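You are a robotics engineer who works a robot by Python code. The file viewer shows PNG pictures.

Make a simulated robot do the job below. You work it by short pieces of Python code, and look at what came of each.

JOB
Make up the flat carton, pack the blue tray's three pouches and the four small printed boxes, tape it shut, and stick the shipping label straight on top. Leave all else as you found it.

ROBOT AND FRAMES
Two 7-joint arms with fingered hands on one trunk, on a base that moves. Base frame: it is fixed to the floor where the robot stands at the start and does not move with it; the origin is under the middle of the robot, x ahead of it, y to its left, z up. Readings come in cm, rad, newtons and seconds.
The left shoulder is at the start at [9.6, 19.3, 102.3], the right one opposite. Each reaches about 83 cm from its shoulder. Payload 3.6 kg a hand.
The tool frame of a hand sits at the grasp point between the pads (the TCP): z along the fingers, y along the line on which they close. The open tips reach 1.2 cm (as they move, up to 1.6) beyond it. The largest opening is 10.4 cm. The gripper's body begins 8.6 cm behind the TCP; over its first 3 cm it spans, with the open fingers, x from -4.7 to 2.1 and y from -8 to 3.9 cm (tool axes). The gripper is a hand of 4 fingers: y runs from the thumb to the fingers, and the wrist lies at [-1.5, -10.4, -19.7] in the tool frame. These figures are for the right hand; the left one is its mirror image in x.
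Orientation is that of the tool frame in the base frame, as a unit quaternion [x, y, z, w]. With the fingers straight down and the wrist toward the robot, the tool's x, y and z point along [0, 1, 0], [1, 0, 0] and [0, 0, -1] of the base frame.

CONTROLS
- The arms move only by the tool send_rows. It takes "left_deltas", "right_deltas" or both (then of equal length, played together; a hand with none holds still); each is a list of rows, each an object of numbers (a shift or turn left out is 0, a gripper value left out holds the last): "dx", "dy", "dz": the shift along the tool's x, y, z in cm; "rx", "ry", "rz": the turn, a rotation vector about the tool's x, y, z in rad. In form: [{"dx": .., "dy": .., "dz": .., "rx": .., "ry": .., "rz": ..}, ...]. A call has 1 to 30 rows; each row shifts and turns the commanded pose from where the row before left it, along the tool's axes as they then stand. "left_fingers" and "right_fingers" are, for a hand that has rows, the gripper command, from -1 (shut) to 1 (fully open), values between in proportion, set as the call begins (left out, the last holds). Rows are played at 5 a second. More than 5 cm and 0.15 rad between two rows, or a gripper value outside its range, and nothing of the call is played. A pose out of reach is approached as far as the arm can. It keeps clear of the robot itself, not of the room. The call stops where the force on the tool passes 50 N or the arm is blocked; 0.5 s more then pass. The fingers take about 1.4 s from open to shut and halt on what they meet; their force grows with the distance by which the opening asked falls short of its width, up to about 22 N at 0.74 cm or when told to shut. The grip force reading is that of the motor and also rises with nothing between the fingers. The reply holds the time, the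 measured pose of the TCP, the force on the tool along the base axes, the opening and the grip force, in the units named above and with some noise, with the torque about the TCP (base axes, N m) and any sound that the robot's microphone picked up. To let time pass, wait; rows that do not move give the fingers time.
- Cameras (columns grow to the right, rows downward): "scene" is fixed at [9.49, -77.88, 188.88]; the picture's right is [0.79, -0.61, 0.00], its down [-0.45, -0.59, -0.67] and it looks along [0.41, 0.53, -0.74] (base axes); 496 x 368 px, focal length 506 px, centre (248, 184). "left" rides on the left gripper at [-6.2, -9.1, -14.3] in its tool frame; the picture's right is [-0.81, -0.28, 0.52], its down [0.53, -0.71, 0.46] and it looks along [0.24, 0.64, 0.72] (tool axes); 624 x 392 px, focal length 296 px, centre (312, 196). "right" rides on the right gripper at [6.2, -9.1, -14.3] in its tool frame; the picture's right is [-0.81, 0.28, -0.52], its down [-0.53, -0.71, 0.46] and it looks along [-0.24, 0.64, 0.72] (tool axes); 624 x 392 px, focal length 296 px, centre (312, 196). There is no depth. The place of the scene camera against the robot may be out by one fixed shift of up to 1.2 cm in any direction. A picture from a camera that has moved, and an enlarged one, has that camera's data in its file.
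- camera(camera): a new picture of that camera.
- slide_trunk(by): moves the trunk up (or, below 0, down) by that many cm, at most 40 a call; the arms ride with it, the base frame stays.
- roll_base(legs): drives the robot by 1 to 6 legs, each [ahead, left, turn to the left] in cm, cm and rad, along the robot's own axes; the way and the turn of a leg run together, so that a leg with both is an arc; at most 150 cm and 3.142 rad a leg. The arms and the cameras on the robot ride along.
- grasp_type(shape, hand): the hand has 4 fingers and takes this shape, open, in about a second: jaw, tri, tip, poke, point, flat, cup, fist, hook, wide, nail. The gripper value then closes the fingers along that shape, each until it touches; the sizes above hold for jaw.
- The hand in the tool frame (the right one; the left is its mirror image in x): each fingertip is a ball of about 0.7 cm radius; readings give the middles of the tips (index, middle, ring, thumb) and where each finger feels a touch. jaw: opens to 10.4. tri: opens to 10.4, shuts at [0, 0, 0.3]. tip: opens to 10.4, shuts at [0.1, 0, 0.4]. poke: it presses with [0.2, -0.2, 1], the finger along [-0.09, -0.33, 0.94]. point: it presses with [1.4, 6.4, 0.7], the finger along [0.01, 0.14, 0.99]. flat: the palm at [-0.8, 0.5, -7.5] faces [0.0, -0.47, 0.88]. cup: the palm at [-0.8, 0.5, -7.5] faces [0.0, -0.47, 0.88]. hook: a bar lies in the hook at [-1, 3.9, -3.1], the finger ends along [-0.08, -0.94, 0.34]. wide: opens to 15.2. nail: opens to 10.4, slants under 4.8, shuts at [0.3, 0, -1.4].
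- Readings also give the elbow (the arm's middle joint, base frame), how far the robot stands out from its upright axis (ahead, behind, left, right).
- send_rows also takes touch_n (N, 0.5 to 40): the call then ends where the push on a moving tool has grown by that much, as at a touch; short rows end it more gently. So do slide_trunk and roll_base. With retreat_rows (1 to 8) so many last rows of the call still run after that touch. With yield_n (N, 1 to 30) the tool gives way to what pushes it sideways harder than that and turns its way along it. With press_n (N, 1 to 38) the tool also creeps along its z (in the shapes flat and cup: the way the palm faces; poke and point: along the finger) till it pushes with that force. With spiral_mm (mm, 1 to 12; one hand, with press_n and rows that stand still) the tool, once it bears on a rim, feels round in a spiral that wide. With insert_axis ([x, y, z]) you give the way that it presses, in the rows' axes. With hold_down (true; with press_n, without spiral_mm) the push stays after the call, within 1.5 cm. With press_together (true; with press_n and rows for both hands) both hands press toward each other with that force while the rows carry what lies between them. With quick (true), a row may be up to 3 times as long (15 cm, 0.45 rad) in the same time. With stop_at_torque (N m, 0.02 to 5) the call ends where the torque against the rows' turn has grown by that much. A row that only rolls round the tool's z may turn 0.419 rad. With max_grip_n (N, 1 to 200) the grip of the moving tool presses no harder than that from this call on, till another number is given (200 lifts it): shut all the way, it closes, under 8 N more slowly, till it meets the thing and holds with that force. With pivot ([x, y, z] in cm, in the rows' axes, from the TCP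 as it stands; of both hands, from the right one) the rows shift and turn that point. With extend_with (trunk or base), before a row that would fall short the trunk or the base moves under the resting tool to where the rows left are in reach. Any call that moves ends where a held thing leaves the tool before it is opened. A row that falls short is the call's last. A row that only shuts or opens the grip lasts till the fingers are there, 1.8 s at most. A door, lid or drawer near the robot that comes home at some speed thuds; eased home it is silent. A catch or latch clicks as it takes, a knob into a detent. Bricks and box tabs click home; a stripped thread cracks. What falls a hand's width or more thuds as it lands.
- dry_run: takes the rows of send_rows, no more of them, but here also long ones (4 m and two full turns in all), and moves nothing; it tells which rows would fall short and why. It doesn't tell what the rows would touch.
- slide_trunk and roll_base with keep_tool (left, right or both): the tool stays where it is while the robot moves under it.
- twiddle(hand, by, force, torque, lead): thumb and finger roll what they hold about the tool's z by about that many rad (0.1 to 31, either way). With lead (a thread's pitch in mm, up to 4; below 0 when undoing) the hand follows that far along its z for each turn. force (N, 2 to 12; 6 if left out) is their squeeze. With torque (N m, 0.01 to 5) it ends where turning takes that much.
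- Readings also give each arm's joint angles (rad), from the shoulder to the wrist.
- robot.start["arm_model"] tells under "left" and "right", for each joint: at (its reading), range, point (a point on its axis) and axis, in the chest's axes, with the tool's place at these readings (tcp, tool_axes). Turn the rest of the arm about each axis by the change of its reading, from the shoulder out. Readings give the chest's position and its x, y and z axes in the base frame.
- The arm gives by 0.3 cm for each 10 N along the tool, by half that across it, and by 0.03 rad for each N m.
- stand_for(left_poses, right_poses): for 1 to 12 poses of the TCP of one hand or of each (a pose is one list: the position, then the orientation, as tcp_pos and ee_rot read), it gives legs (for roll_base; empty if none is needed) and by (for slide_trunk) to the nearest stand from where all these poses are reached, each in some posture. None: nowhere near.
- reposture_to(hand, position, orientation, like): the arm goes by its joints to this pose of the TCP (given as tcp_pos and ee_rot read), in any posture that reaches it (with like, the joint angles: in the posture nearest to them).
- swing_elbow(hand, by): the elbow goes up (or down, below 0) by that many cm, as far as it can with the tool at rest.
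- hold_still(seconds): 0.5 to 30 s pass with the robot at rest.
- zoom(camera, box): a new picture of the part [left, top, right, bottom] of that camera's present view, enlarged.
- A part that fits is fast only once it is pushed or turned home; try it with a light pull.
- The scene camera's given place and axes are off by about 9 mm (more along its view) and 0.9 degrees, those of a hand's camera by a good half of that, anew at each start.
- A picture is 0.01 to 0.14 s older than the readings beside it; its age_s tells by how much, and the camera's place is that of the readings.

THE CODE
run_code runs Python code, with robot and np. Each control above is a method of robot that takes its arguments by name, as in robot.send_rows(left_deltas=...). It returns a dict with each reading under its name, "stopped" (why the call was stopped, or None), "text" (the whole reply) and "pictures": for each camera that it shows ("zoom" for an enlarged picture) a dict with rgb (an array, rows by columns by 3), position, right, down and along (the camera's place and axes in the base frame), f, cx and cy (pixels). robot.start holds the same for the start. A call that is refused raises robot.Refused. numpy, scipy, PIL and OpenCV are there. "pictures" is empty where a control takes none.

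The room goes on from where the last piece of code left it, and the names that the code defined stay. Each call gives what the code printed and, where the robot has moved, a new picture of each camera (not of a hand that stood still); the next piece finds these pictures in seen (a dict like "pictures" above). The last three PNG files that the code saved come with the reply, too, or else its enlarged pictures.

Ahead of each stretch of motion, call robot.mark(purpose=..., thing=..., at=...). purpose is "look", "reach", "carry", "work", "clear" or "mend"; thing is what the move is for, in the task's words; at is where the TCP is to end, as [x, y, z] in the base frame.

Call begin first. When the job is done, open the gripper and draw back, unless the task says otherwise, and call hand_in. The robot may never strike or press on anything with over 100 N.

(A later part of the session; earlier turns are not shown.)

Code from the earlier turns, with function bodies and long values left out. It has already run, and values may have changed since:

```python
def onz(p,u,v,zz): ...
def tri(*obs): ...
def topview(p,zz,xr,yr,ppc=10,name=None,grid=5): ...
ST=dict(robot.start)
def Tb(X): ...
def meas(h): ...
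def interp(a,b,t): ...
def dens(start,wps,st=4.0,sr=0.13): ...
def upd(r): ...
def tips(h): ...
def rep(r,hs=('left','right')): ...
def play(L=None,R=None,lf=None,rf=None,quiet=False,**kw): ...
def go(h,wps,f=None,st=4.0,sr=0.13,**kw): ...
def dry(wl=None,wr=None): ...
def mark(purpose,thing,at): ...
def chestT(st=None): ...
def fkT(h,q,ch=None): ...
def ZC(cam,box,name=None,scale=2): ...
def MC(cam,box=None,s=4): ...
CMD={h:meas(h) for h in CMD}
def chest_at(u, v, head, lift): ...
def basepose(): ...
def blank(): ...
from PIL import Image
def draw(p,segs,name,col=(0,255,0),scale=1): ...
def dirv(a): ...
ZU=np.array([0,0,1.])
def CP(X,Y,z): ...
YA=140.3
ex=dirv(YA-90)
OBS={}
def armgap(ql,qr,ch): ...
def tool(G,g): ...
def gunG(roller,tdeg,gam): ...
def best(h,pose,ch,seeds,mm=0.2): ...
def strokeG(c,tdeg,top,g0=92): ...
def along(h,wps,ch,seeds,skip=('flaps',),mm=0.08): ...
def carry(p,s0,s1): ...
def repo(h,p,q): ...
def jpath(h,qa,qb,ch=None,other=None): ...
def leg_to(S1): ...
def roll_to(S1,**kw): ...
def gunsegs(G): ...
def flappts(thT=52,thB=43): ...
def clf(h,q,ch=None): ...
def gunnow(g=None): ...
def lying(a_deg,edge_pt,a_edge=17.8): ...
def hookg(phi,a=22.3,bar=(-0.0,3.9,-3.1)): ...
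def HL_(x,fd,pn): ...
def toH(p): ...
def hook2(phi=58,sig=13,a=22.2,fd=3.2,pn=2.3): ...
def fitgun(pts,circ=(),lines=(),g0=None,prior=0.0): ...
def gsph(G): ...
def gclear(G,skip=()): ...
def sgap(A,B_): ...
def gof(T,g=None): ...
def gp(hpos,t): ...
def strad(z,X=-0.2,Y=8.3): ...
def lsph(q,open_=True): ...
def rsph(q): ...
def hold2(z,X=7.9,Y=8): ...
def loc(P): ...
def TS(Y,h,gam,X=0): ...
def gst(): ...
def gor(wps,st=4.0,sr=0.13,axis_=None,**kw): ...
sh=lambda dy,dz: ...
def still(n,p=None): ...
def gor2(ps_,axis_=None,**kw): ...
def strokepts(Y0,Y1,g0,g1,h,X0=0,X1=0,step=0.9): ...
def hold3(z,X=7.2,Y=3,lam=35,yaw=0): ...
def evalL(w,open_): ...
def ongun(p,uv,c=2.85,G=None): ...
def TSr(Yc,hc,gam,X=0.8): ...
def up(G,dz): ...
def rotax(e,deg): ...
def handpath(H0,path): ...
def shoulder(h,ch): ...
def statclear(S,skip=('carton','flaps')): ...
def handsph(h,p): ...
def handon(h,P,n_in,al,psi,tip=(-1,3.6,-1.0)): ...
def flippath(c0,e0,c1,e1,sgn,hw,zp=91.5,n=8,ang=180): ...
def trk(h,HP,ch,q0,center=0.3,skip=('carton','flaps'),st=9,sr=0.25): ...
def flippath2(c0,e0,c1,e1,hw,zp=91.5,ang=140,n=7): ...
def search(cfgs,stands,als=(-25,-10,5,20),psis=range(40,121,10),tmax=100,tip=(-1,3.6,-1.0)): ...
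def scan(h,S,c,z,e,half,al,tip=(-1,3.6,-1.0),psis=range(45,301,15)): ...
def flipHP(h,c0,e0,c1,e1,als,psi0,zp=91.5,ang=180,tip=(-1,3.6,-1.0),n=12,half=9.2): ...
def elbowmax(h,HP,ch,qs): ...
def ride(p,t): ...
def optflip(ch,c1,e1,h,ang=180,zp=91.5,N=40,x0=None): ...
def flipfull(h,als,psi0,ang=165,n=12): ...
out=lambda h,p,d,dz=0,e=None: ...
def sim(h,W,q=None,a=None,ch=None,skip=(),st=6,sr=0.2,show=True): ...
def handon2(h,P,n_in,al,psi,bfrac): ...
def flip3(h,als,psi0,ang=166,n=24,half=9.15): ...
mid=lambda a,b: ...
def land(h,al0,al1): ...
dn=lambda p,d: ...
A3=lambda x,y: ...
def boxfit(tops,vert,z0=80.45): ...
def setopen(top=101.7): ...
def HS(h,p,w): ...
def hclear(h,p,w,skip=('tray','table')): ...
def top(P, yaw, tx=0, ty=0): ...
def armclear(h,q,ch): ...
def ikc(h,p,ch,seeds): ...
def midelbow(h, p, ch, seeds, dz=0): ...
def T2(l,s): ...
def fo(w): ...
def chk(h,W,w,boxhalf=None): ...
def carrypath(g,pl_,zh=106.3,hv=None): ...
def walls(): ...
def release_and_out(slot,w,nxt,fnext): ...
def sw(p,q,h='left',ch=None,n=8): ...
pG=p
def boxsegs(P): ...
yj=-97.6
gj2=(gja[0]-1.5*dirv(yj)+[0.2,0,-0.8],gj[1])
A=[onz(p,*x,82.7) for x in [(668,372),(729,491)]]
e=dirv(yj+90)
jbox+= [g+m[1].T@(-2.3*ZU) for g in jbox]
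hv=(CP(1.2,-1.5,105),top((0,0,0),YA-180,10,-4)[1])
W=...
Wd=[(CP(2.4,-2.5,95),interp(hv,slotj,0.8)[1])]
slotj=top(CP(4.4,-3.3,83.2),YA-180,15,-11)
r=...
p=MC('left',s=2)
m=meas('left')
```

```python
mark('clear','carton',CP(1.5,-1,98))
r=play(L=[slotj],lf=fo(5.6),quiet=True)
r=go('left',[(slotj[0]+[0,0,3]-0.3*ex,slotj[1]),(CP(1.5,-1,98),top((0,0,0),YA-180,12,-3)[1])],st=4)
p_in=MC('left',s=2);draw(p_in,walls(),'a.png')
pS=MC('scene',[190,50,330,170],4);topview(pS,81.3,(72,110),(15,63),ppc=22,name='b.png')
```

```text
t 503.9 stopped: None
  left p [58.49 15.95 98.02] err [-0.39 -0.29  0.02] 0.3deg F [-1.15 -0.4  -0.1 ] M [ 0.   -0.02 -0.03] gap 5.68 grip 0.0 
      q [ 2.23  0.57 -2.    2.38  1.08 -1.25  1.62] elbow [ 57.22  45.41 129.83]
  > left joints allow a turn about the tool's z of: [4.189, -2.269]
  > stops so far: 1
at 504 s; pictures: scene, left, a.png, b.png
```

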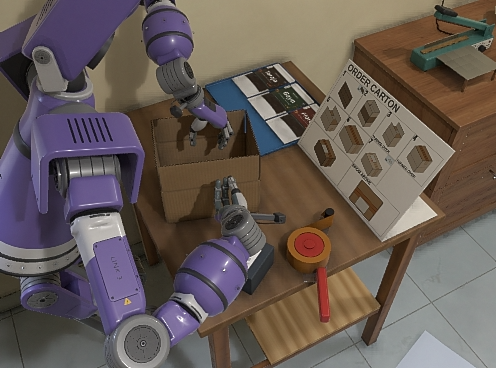

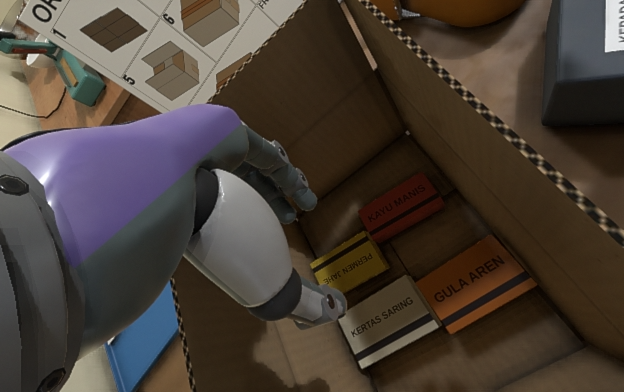

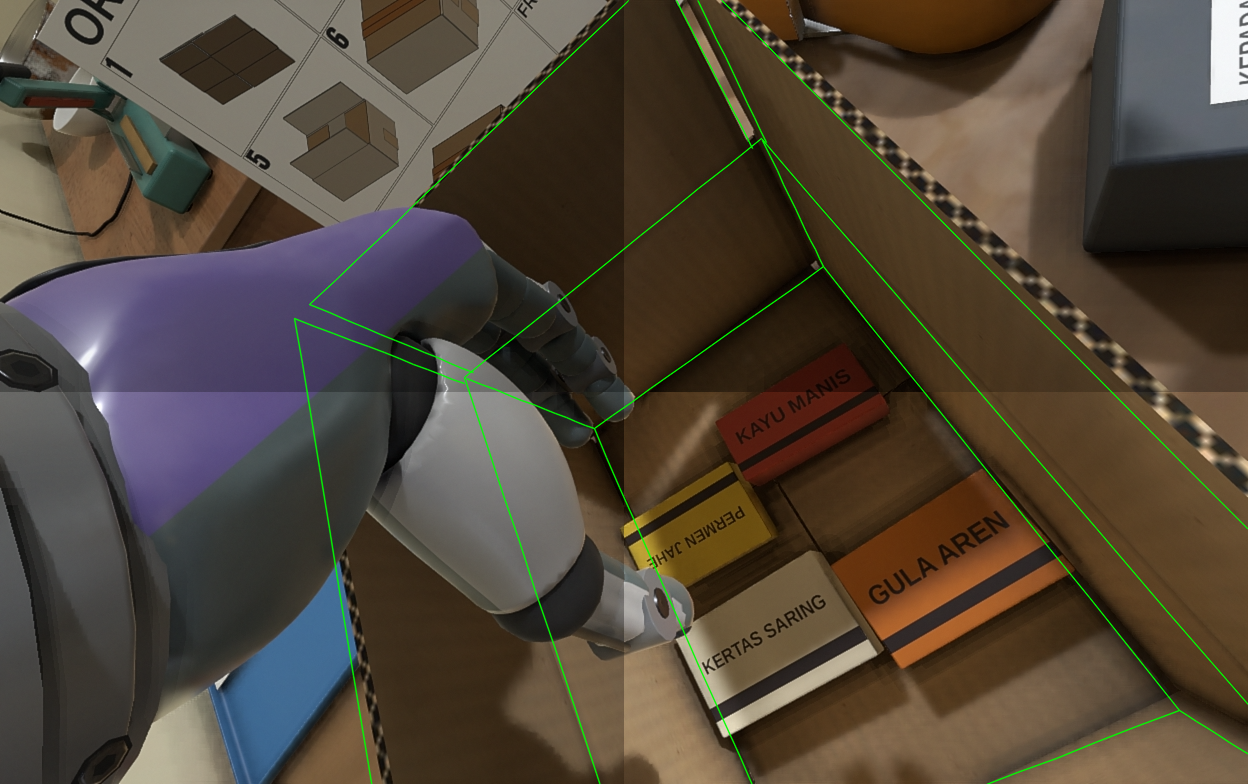

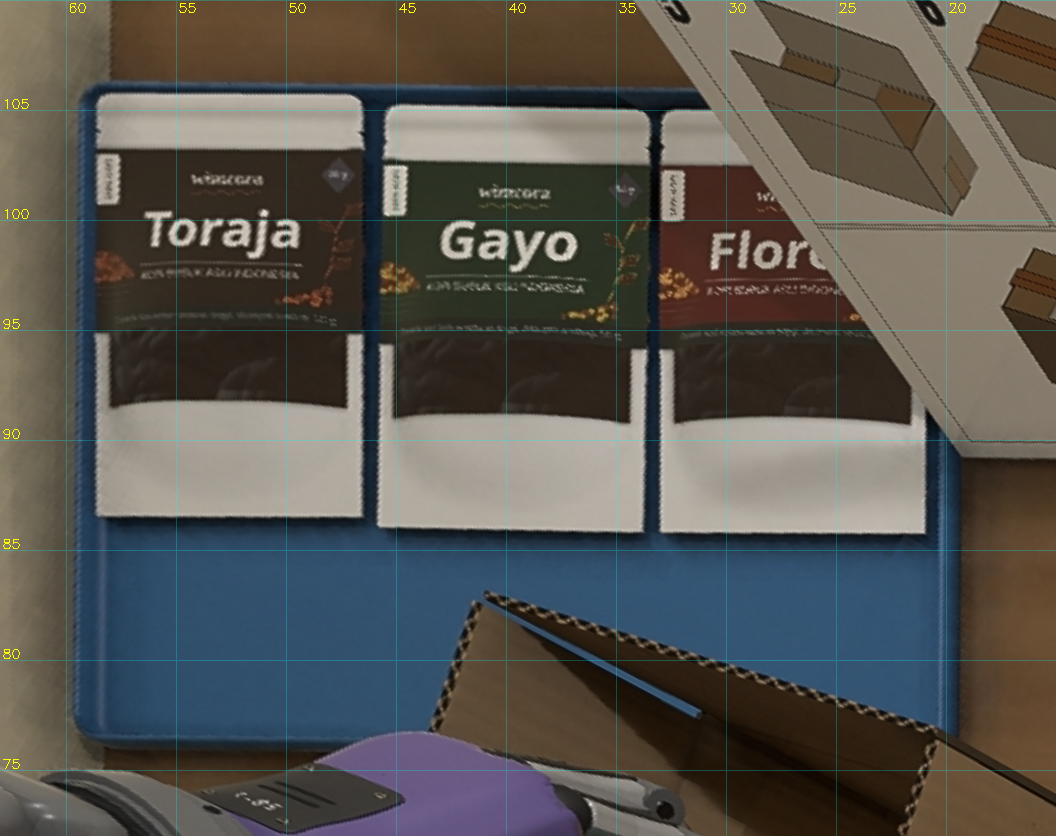

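```python
bp=basepose();print(bp,chestT()[0],chest_at(*bp,21)[0],ST['trunk travel'] if 'trunk travel' in ST else [k for k in ST])
qs=[np.array([1.58,.55,-1.62,.89,2.18,-1.01,-1.62]),np.array([2.0,.5,-1.9,2.2,1.8,-1.2,-.2]),np.array([1.8,.8,-2.0,1.6,.6,-.8,1.9])]
KP=dict(dragF=top((90,27.5,81.9),-90,0,-25),dragG=top((90,39,81.9),-90,0,-25),dragT=top((91.5,51.5,81.9),0,0,0),grip=top((83.5,28.8,81.3),-90,0,3),up=top((80,26,104),-95,0,0),hov=top(CP(0,2,105),YA-270,8,0),place=top(CP(0,2.5,86.5),YA-270,12,0))
for lift in(15,12,9):
    ch=chest_at(*bp,lift);print('lift',lift,fkT('left',qs[0],ch)[2][1].round(1))
    for k,ps in KP.items():
        x=midelbow('left',ps,ch,qs);print('  ',k,None if x is None else (x[0],x[1],x[2],x[3].round(1)))
    x=midelbow('right',meas('right'),ch,[np.array(ST['right_joint angles'])]);print('   R',x)
print(Tb(ST['right_elbow']))
```

```text
(np.float64(22.313902213869888), np.float64(14.382675967630378), np.float64(-4.552057539731335)) [ 25.93  13.88 123.88] [ 26.88  14.02 123.19] ['stopped', 'text', 'clock', 'left_tcp_pos', 'left_ee_rot', 'left_force', 'left_moment', 'left_finger_gap', 'left_grasp_force', 'left_shape', 'left_fingertips', 'left_joint angles', 'left_elbow', 'right_tcp_pos', 'right_ee_rot', 'right_force', 'right_moment', 'right_finger_gap', 'right_grasp_force', 'right_shape', 'right_fingertips', 'right_joint angles', 'right_elbow', 'trunk travel left (down, up)', 'robot x, y, heading', 'stands out', 'chest position', 'chest axes', 'pictures', 'arm_model', "left joints allow a turn about the tool's z of", "right joints allow a turn about the tool's z of", 'left_touch', 'stopped in row 8 (left hand)', 'right_touch', 'left_mean force', 'right_mean force', 'stopped in row 7 (right hand)', 'stopped in row 13 (left hand)', 'right_still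 pressing with', 'stopped in row 7 (left hand)', 'left_still pressing with', 'stopped in row 2 (left hand)', 'stopped in row 3 (left hand)', 'stopped in row 10 (right hand)', 'stopped in row 4 (left hand)', 'the left forearm leant on something, up to 35 N', 'stops so far', 'stopped (left hand)', 'stopped in row 6 (right hand)', 'heard', 'stopped in row 9 (right hand)', 'the left forearm leant on something, up to 14 N']
lift 15 [ 31.2  33.  116.6]
   dragF (0.84, (7.9, 'wall'), [57.0, 48.0, 108.0], array([ 1.7,  0.7, -1.5,  1.1,  2. , -0.7, -1.6]))
   dragG (0.6, (4.9, 'wall'), [55.0, 51.0, 109.0], array([ 1.7,  0.8, -1.5,  0.9,  2.3, -0.9, -1.9]))
   dragT (0.94, (1.8, 'wall'), [53.0, 54.0, 109.0], array([ 1.7,  0.9, -1.4,  1. ,  1.3, -0.7,  0.2]))
   grip (0.78, (10.8, 'wN'), [59.0, 45.0, 109.0], array([ 1.8,  0.6, -1.6,  0.8, -1. ,  1.2,  1.7]))
   up (0.64, (6.2, 'wall'), [57.0, 50.0, 120.0], array([ 2.2,  0.7, -1.6,  1.3,  2.2, -1.4, -1.1]))
   hov (0.28, (5.5, 'wall'), [57.0, 51.0, 121.0], array([ 2.2,  0.8, -1.4,  2.2,  2. , -1.2, -0.4]))
   place (0.26, (1.8, 'wL'), [57.0, 50.0, 112.0], array([ 1.9,  0.7, -1.7,  2.3,  1.5, -1.1, -0.3]))
   R (0.13, (16.2, 'label'), [25.0, -36.0, 112.0], array([-0.34,  1.41,  0.57,  2.38,  2.27, -0.76,  2.14]))
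lift 12 [ 31.7  33.  113.8]
   dragF (0.86, (6.7, 'wall'), [57.0, 50.0, 107.0], array([ 1.8,  0.7, -1.6,  1.2,  2. , -0.7, -1.5]))
   dragG (0.96, (3.6, 'wall'), [55.0, 53.0, 107.0], array([ 1.8,  0.8, -1.4,  1. , -1. ,  0.9,  1.3]))
   dragT (1.03, (1.1, 'wall'), [53.0, 55.0, 108.0], array([ 1.8,  1. , -1.4,  1.1,  1.3, -0.7,  0.3]))
   grip (0.81, (9.3, 'wall'), [59.0, 47.0, 108.0], array([ 1.9,  0.6, -1.6,  0.9, -1. ,  1.2,  1.8]))
   up (0.6, (6.2, 'wall'), [57.0, 50.0, 119.0], array([ 2.3,  0.7, -1.6,  1.3,  2.2, -1.4, -1. ]))
   hov (0.3, (5.8, 'wall'), [57.0, 51.0, 119.0], array([ 2.3,  0.8, -1.3,  2.2,  2.1, -1.3, -0.3]))
   place (0.21, (1.8, 'wL'), [58.0, 50.0, 111.0], array([ 2. ,  0.7, -1.7,  2.3,  1.5, -1.1, -0.3]))
   R (0.09, (16.2, 'label'), [25.0, -36.0, 111.0], array([-0.58,  1.41,  0.93,  2.42,  2.32, -0.78,  2.19]))
lift 9 [ 32.1  32.9 110.9]
   dragF (0.89, (5.7, 'wall'), [58.0, 51.0, 106.0], array([ 1.9,  0.8, -1.6,  1.2,  2. , -0.8, -1.4]))
   dragG (1.04, (2.5, 'wall'), [55.0, 54.0, 106.0], array([ 1.9,  0.9, -1.5,  1.1, -1. ,  0.9,  1.4]))
   dragT (1.06, (0.1, 'wall'), [53.0, 56.0, 107.0], array([ 1.9,  1. , -1.5,  1.1,  1.3, -0.8,  0.3]))
   grip (0.79, (8.0, 'wall'), [59.0, 48.0, 106.0], array([ 1.9,  0.7, -1.6,  1. , -1. ,  1.2,  1.8]))
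   up (0.55, (6.4, 'wall'), [58.0, 50.0, 117.0], array([ 2.4,  0.7, -1.5,  1.3,  2.2, -1.5, -1. ]))
   hov (0.33, (5.8, 'wall'), [57.0, 50.0, 119.0], array([ 2.4,  0.8, -1.4,  2.2,  2.2, -1.3, -0.4]))
   place (0.18, (1.8, 'wL'), [58.0, 50.0, 110.0], array([ 2.1,  0.8, -1.6,  2.3,  1.6, -1.1, -0.3]))
   R (0.06, (16.2, 'label'), [25.0, -36.0, 110.0], array([-0.89,  1.41,  1.36,  2.45,  2.4 , -0.79,  2.22]))
[ 23.19 -33.58 109.43]
at 504 s; pictures: none, as the robot has not moved
```

```python
print(hclear('right',(meas('right')[0]-[0,0,6.5],meas('right')[1]),0),loc(meas('right')[0]))
dF=top((90,27.3,81.9),-90,0,-25)
hv=(CP(1.2,-2.0,105.0),top((0,0,0),YA-180-12,10,-3)[1])
up_=top((85,27,99),-90,0,-18)
W=[hv,(np.array([70,18,106.0]),interp(hv,up_,0.5)[1]),(np.array([79,24,103.5]),interp(hv,up_,0.9)[1]),up_]
chk('left',W,5.7);d=dry(W)
if 'every row is in reach' in d['text']:
    mark('reach','Flores pouch',dF[0])
    r=go('left',W,st=4,sr=0.13)
    r=upd(robot.slide_trunk(by=-6));
    r=upd(robot.grasp_type(shape='wide',hand='left'))
    for h in('left','right'):CMD[h]=meas(h)
    rep(r);print(ST['left_fingertips'],ST['trunk travel left (down, up)'])
    p=MC('left',s=2);Image.fromarray(p['rgb']).save('a.png')
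```

```text
(2.2, 'label', 2) [-16.12  -4.71 101.35]
   [ 60.  16. 105.] m 0.14 arm (7.9, 'wall') hand (3.8, 'wL', 6) load 99.0 [57.0, 48.0, 124.0]
   [ 70.  18. 106.] m 0.23 arm (3.9, 'wall') hand (2.9, 'wF', 3) load 99.0 [54.0, 52.0, 124.0]
   [ 79.  24. 104.] m 0.55 arm (2.5, 'wall') hand (3.2, 'wF', 0) load 99.0 [53.0, 54.0, 123.0]
   [85. 27. 99.] m 0.85 arm (3.7, 'wall') hand (3.6, 'card', 6) load 99.0 [55.0, 51.0, 121.0]
every row is in reach
left fingertips at the last pose, as now bent (base frame): [[87.1, 9.0, 98.4], [88.7, 8.8, 98.9], [90.2, 8.5, 99.8], [88.8, 15.9, 98.6]]
t 507.5 stopped: None
  left p [84.64 27.   98.76] err [-0.36  0.   -0.24] 0.3deg F [-0.25 -0.35 -0.1 ] M [-0.01 -0.02 -0.01] gap 5.63 grip 0.0 
      q [ 1.9   0.78 -1.68  1.28  2.08 -0.87 -1.31] elbow [ 54.82  50.58 122.44]
  > left joints allow a turn about the tool's z of: [1.92, -0.524]
  > stops so far: 1
t 509.7 stopped: None
  left p [84.95 26.91 92.87] err [0. 0. 0.] 0.0deg F [-0.41  0.03 -0.1 ] M [ 0.03 -0.02 -0.04] gap 15.07 grip 0.1 
      q [ 1.52  0.7  -0.82  1.39  1.51 -1.27 -1.15] elbow [ 54.77  49.45 105.6 ]
  right p [56.26 -1.58 95.31] err [0. 0. 0.] 0.0deg F [ 0.03 -0.2  -0.2 ] M [-0.01  0.01  0.  ] gap 0.0 grip 9.6 
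      q [ 0.05  1.19  0.08  2.29  2.03 -0.86  2.13] elbow [ 23.69 -34.58 105.24]
  > stops so far: 1
[[-0.7, 8.25, -1.44], [1.22, 8.23, -1.34], [2.77, 8.13, -1.51], [0.13, -8.3, -1.39]] [-40.2, 13.4]
at 510 s; pictures: scene, right, left, a.png
```

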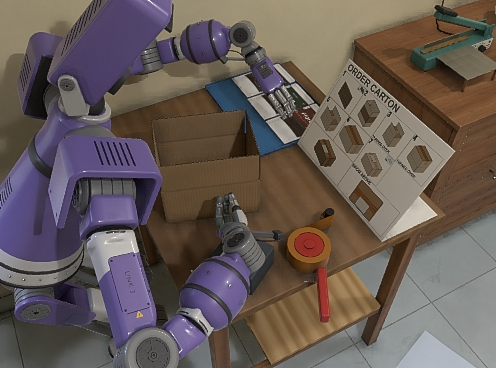

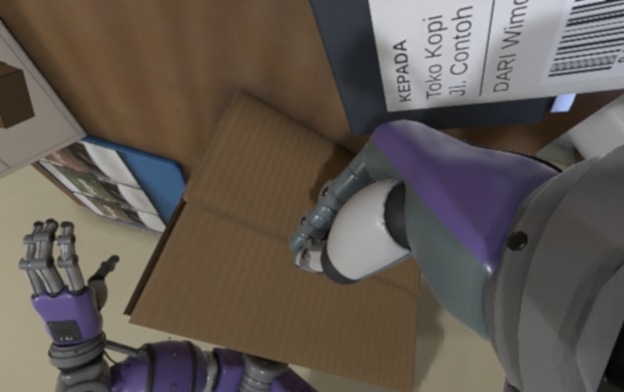

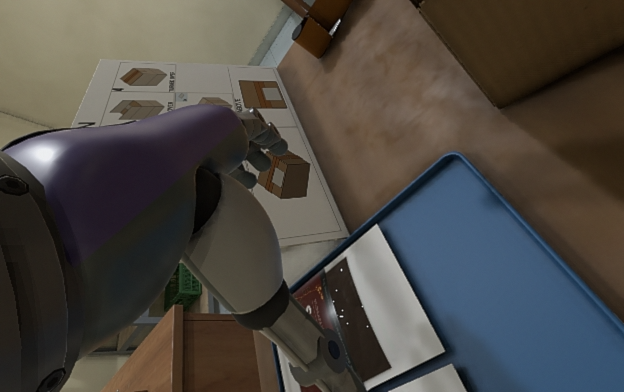

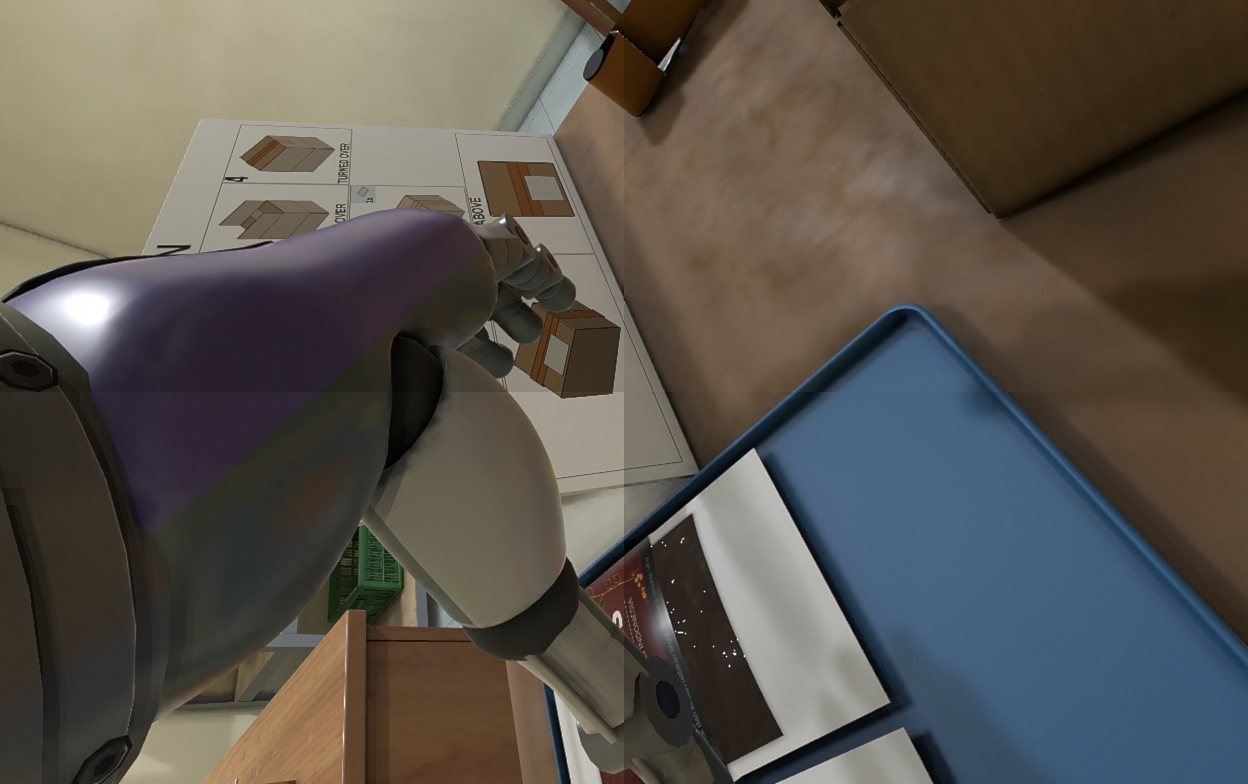

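```python
print([onz(p,*x,80.95).round(2) for x in [(754,448),(889,703),(904,727)]])
def fw(w): return float(np.clip(-1+2*w/15.2,-1,1))
dF=top((90.2,28.0,82.0),-90,-2.5,-25)
r=go('left',[(np.array([88,28,89]),dF[1]),(dF[0]+[0,0,2.2],dF[1])],f=fw(5),st=2.2,quiet=True)
print(ST['left_fingertips'],ST['left_finger_gap'])
r=go('left',[dF],st=0.8,touch_n=1.5)
print(tips('left'))
p=MC('left',s=2);Image.fromarray(p['rgb']).save('a.png')
```

```text
[array([85.94, 21.15, 80.95]), array([86.04, 33.17, 80.95]), array([85.97, 34.02, 80.95])]
[[-0.63, 3.31, 0.38], [1.09, 3.31, 0.35], [2.66, 3.31, -0.01], [-0.06, -4.27, 0.31]] 6.19
t 513.3 stopped: stopped in row 3 (left hand): the force on the tool changed by as much as was asked; the commanded pose now lies on the row's line, as far along as the tool got
  left p [90.06 27.96 82.13] err [-0.14 -0.04  0.13] 0.3deg F [-0.48 -0.18  1.1 ] M [-0.04  0.01  0.  ] gap 5.01 grip 0.1 
      q [ 1.4   0.56 -0.77  1.02  1.52 -1.05 -1.57] elbow [ 55.29  45.61 101.65]
  > left joints allow a turn about the tool's z of: [0.698, -4.014]
  > stops so far: 1
  > stopped in row 3 (left hand): the force on the tool changed by as much as was asked; the commanded pose now lies on the row's line, as far along as the tool got
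[[89.7  24.79 81.64]
 [91.2  24.8  82.39]
 [92.47 24.7  83.39]
 [90.32 31.19 81.69]]
at 513 s; pictures: scene, left, a.png
```

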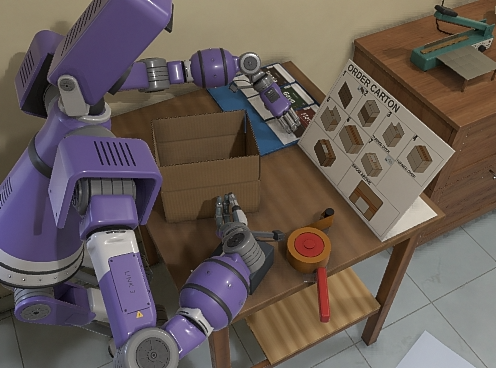

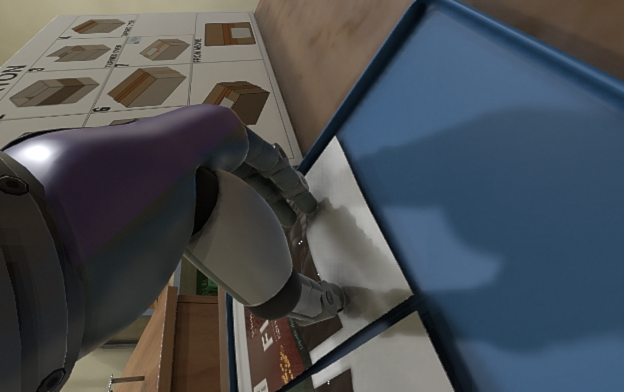

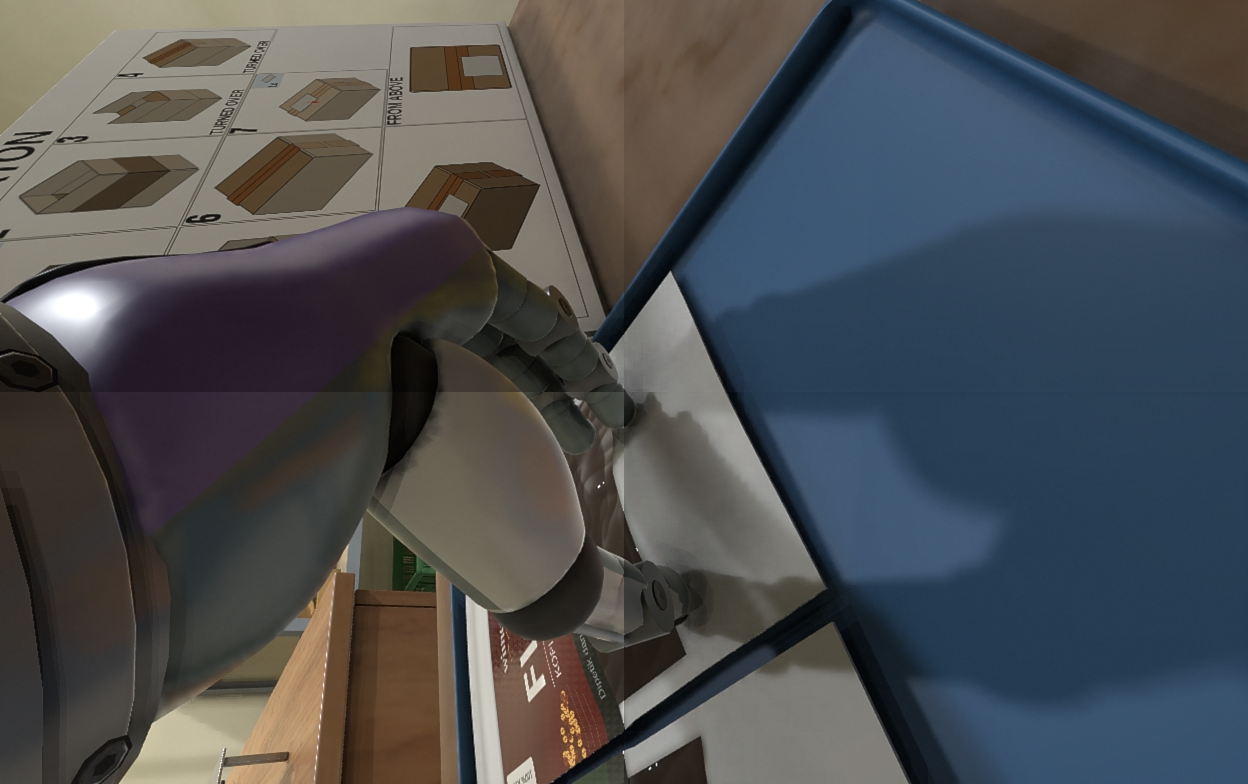

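```python
pD=p
for a,b in [((1053,368),(671,271)),((720,436),(829,587)),((702,441),(833,622))]:
    print(tri((pG,*a),(pD,*b)),onz(pD,*b,80.95),onz(pD,*b,80.4))
pz=ZC('left',[280,120,440,340],'a.png',2)
print(ST.get('left_touch'),[l for l in r['text'].split('\n') if 'touch' in l])
```

```text
(array([86.03, 21.09, 80.63]), [0.28, 0.28]) [85.5  21.72 80.95] [85.85 20.92 80.4 ]
(array([86.11, 33.25, 80.63]), [0.27, 0.27]) [85.59 33.4  80.95] [85.94 33.18 80.4 ]
(array([86.05, 34.02, 80.94]), [0.13, 0.13]) [85.89 34.02 80.95] [86.26 33.83 80.4 ]
[[-0.56, 2.08, 0.37], [0.99, 2.04, 0.4], [2.66, 2.11, -0.01], [-0.12, -2.4, 0.31]] []
at 513 s; pictures: a.png
```

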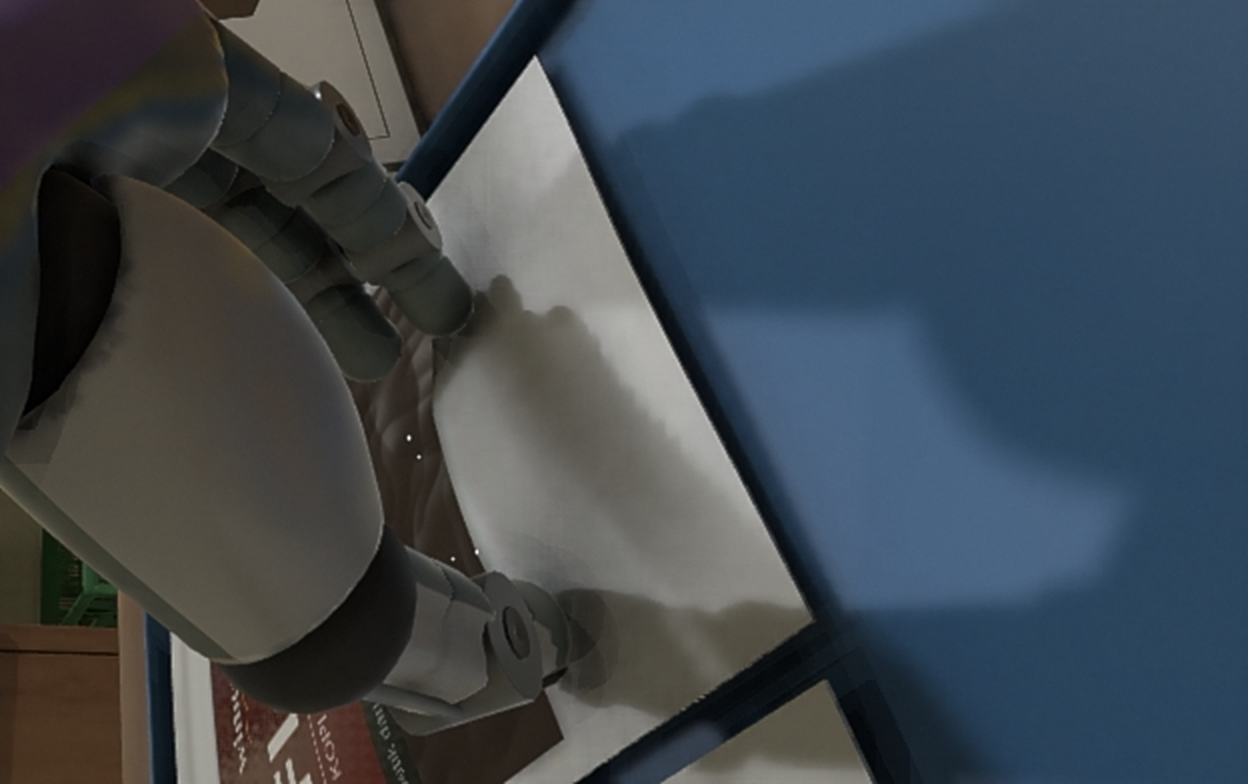

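```python
def gol(wps,st=4.0,sr=0.13,axis_=None,**kw):
    if axis_ is not None: kw['insert_axis']=[float(x) for x in CMD['left'][1].T@np.array(axis_,float)]
    ps_=dens(CMD['left'],wps,st,sr);Rl=ps_[-1][1]
    r=play(L=ps_,**kw)
    if 'press_n' in kw or r['stopped']: CMD['left']=(meas('left')[0],Rl if not r['stopped'] else meas('left')[1])
    return r
CMD['left']=(meas('left')[0],dF[1]);p0=CMD['left'][0].copy()
mark('work','Flores pouch',p0+[-8.7,1.7,0])
r=gol([(p0+[-0.2,0,0],dF[1]),(p0+[-4,0.7,0],dF[1]),(p0+[-8.7,1.7,0],dF[1])],st=0.9,press_n=2.5,axis_=(0,0,-1))
print(tips('left'))
p=MC('left',s=2);Image.fromarray(p['rgb']).save('a.png')
pS=MC('scene',[190,50,330,170],4);topview(pS,81.0,(72,110),(15,63),ppc=22,name='b.png')
```

```text
t 516.2 stopped: None
  left p [81.28 29.73 81.94] err [-0.08  0.07 -0.19] 0.3deg F [ 1.25 -0.19  2.7 ] M [ 0.07 -0.04 -0.02] gap 5.01 grip 0.3 
      q [ 1.14  0.82 -0.72  1.53  1.48 -0.97 -1.34] elbow [ 48.15  52.86 100.22]
  > left joints allow a turn about the tool's z of: [2.967, -2.618]
  > stops so far: 1
[[80.92 26.56 81.43]
 [82.42 26.57 82.19]
 [83.69 26.47 83.2 ]
 [81.43 32.97 81.35]]
at 516 s; pictures: scene, left, a.png, b.png
```

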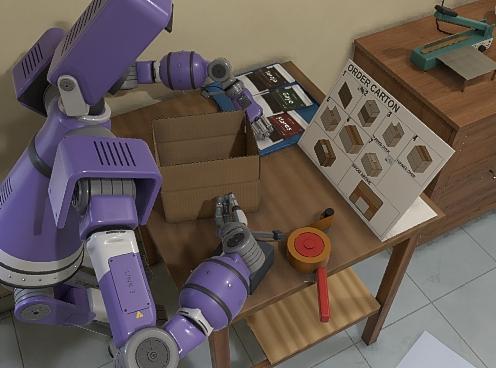

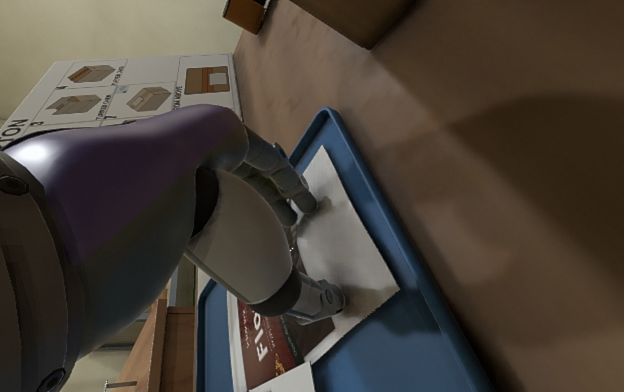

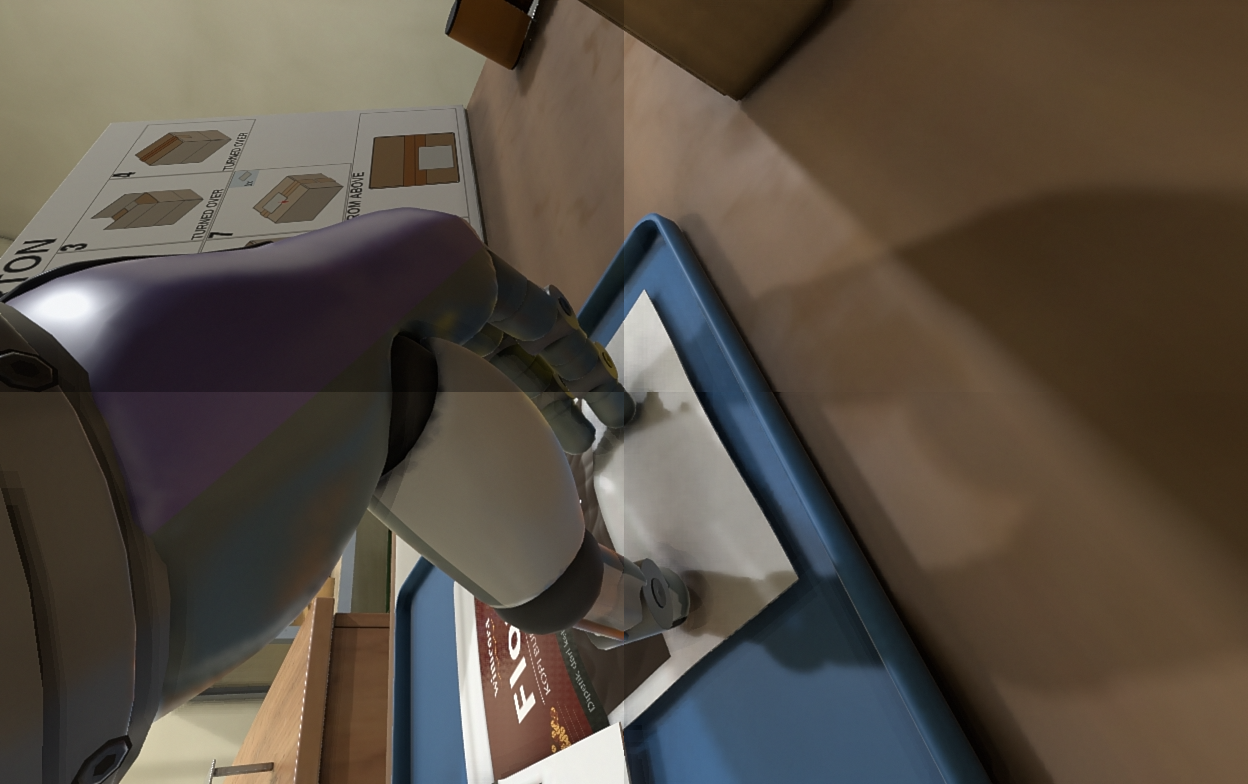

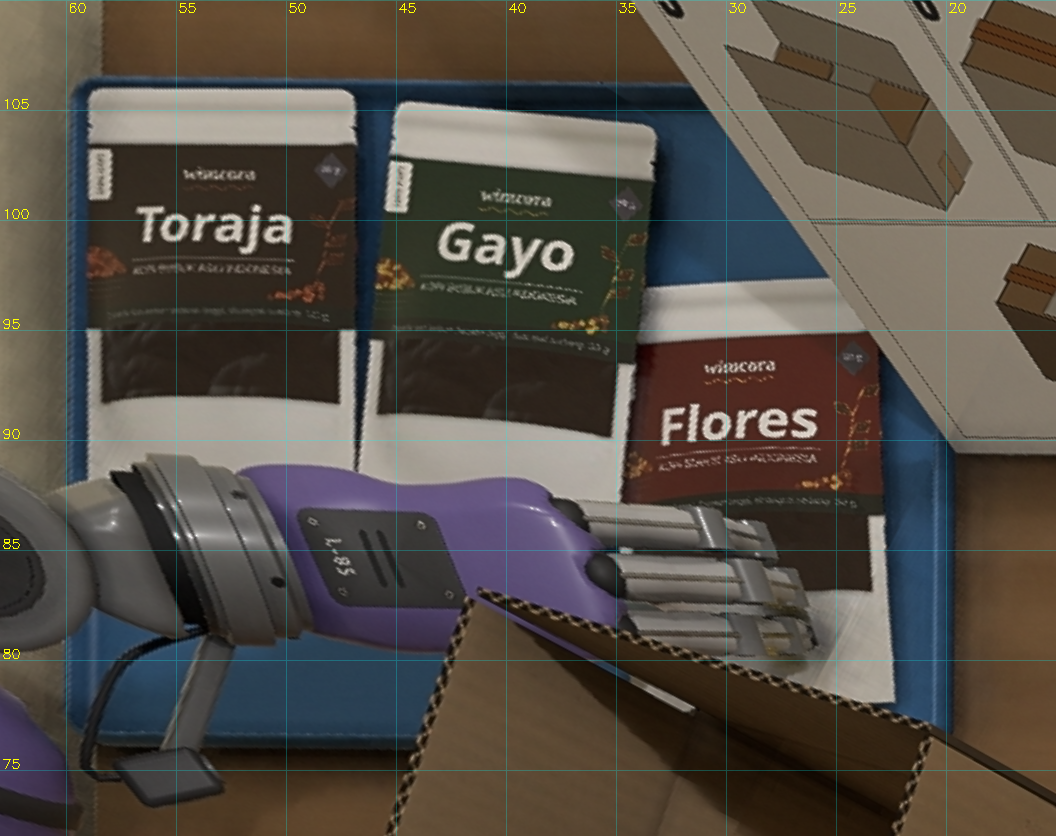

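```python
for nm,x in dict(F_nr=(645,290),F_nmid=(712,428),F_nl=(799,578),F_l1=(700,657),F_l2=(628,725),G_nr=(620,723),G_r=(498,781)).items():
    print(nm,onz(p,*x,80.95).round(2),onz(p,*x,80.5).round(2))
pz=ZC('left',[220,190,440,392],'a.png',2)
pz2=ZC('scene',[235,95,315,160],'b.png',2)
```

```text
F_nr [77.86 23.22 80.95] [78.2  22.54 80.5 ]
F_nmid [77.7  29.9  80.95] [78.03 29.5  80.5 ]
F_nl [77.24 34.69 80.95] [77.55 34.49 80.5 ]
F_l1 [81.   34.78 80.95] [81.47 34.58 80.5 ]
F_l2 [84.63 35.09 80.95] [85.26 34.9  80.5 ]
G_nr [84.99 34.91 80.95] [85.63 34.72 80.5 ]
G_r [93.4  33.95 80.95] [94.38 33.72 80.5 ]
at 516 s; pictures: a.png, b.png
```

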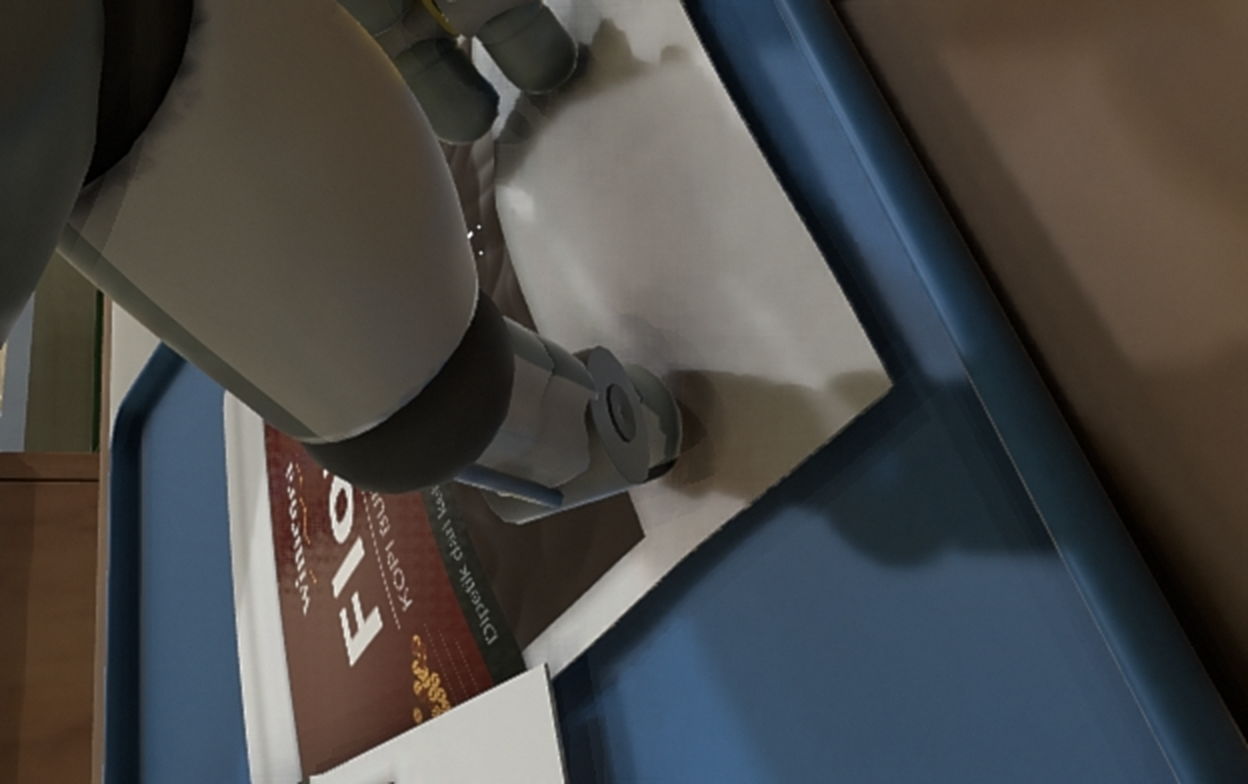

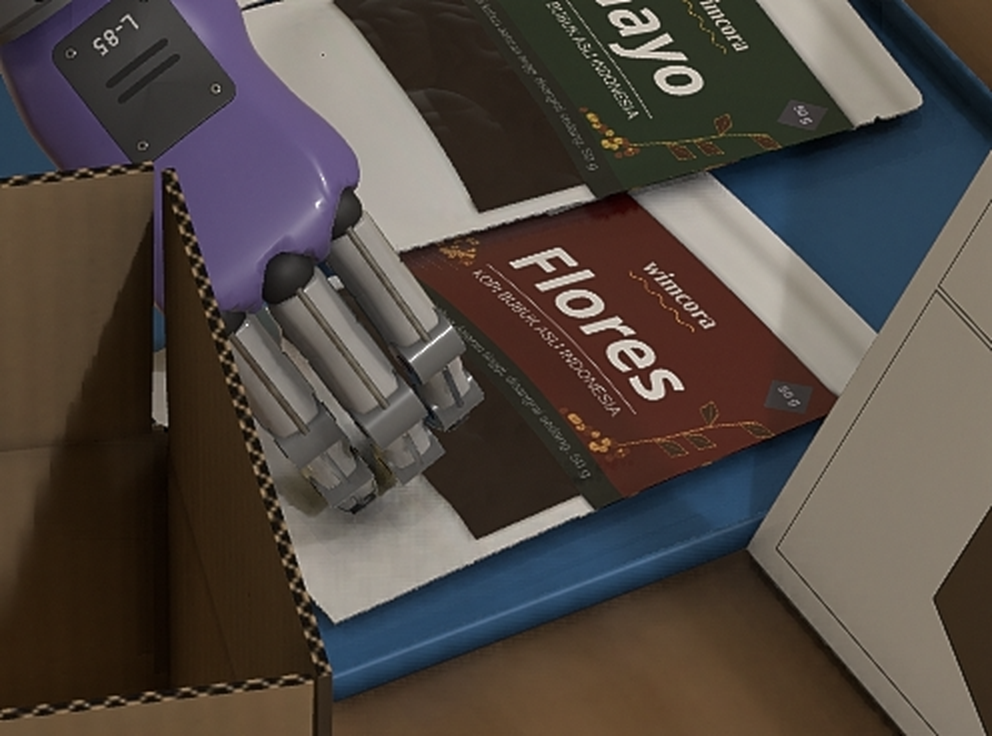

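```python
gF=top((83.5,29.05,80.1),-87.5,0,1)
mark('reach','Flores pouch',gF[0])
m=CMD['left']
r=go('left',[(m[0]+[0.2,0,1.6],m[1]),(gF[0]+[-0.3,0,3.6],interp(m,gF,0.7)[1]),(gF[0]+[0,0,2.6],gF[1])],f=fw(13.4),st=1.5,sr=0.1,quiet=True)
print(ST['left_fingertips'],ST['left_finger_gap'],tips('left'))
p=MC('left',s=2);Image.fromarray(p['rgb']).save('a.png')
pS=MC('scene',[190,50,330,170],4);topview(pS,81.0,(72,110),(15,63),ppc=22,name='b.png')
rep(r,['left'])
```

```text
[[-0.58, 7.42, -0.67], [1.13, 7.39, -0.49], [2.76, 7.5, -0.9], [0.0, -7.36, -0.67]] 13.31 [[83.07 21.6  83.4 ]
 [84.77 21.7  83.18]
 [86.42 21.66 83.55]
 [83.04 36.39 83.33]]
t 518.2 stopped: None
  left p [83.33 29.03 82.69] err [-0.17 -0.02 -0.01] 0.5deg F [-0.79 -0.13  0.1 ] M [ 0.02 -0.02  0.01] gap 13.31 grip 0.0 
      q [ 1.5   0.53 -0.82  0.91  1.57 -1.42 -1.3 ] elbow [ 56.35  44.77 103.71]
  > left joints allow a turn about the tool's z of: [0.349, -3.491]
  > stops so far: 1
at 518 s; pictures: scene, left, a.png, b.png
```

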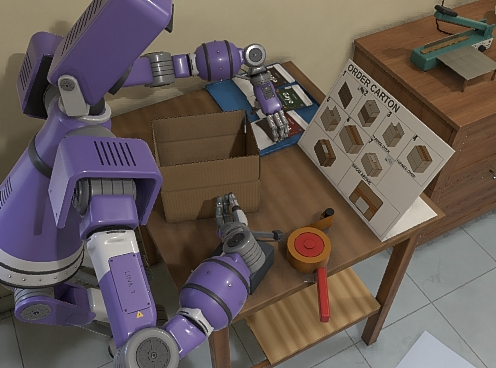

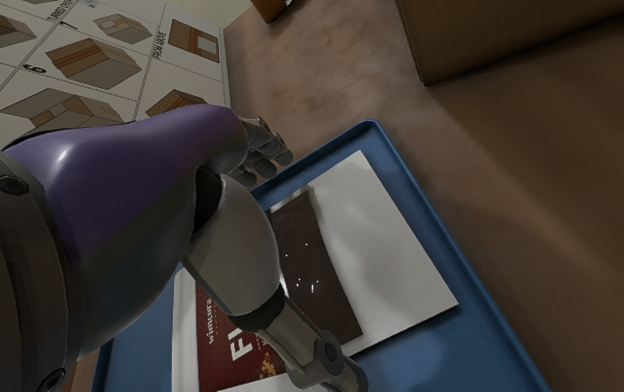

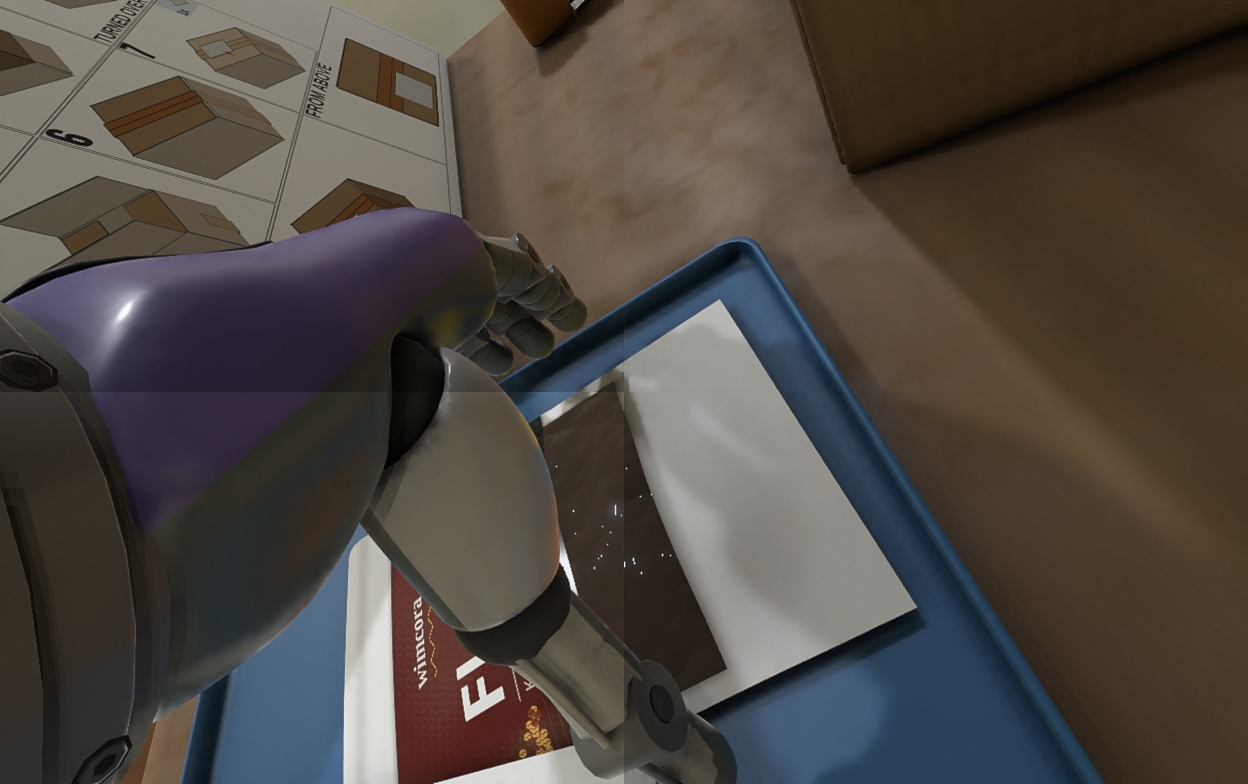

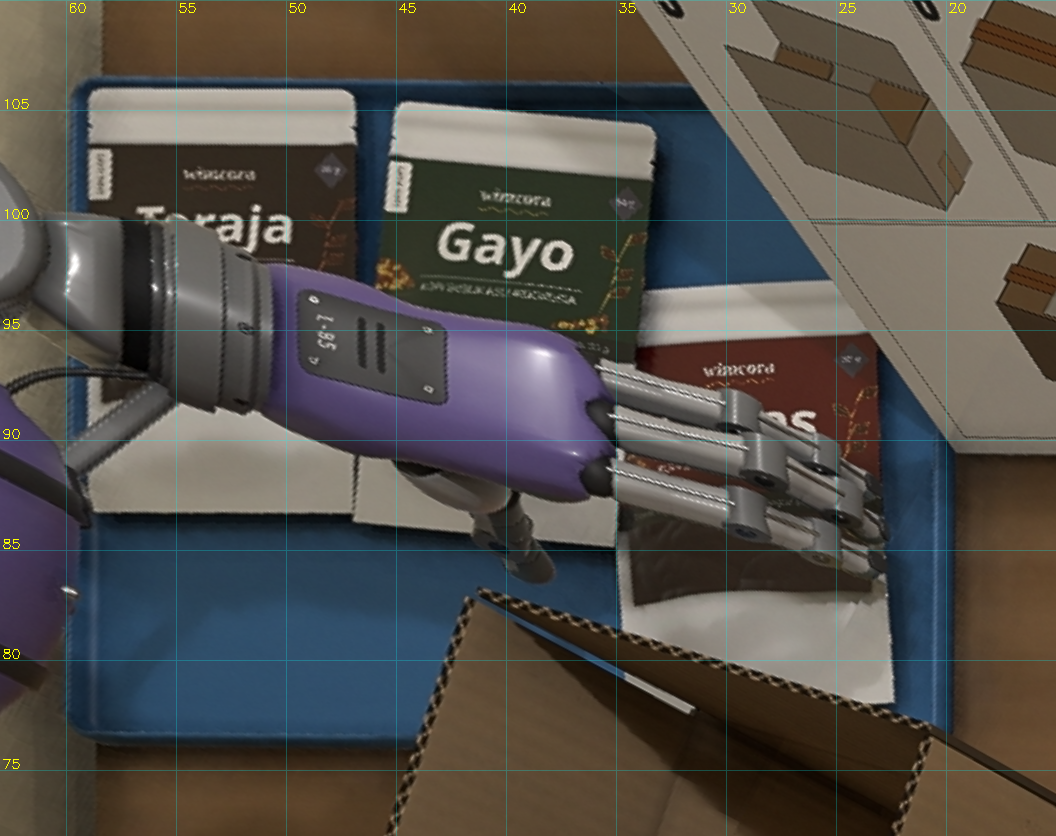

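```python
print([onz(p,*x,80.95).round(2) for x in [(722,300),(615,368),(540,418),(917,607),(690,712)]])
gF=(gF[0]+[0.3,0,-0.15],gF[1])
r=go('left',[gF],st=0.9,touch_n=2.5)
print(tips('left'),[l for l in r['text'].split('\n') if 'touch' in l])
p=MC('left',s=2);Image.fromarray(p['rgb']).save('a.png')
```

```text
[array([77.87, 22.73, 80.95]), array([82.64, 22.88, 80.95]), array([86.3 , 23.1 , 80.95]), array([77.29, 34.65, 80.95]), array([83.58, 34.88, 80.95])]
t 519.9 stopped: stopped in row 4 (left hand): the force on the tool changed by as much as was asked; the commanded pose now lies on the row's line, as far along as the tool got
  left p [83.71 29.14 80.59] err [-0.09  0.09  0.64] 0.4deg F [ 0.89  0.15 -0.3 ] M [-0.05  0.    0.01] gap 13.32 grip 0.0 
      q [ 1.48  0.5  -0.82  0.83  1.55 -1.4  -1.37] elbow [ 56.94  43.79 102.87]
  > left_touch: [-, [1.58, 7.82, 0.17], -, -]
  > left joints allow a turn about the tool's z of: [0.175, -3.491]
  > stops so far: 1
  > stopped in row 4 (left hand): the force on the tool changed by as much as was asked; the commanded pose now lies on the row's line, as far along as the tool got
[[83.46 21.7  81.28]
 [85.16 21.8  81.06]
 [86.8  21.76 81.43]
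 [83.42 36.49 81.25]] ['left_touch: [-, [1.58, 7.82, 0.17], -, -]']
at 520 s; pictures: scene, left, a.png
```

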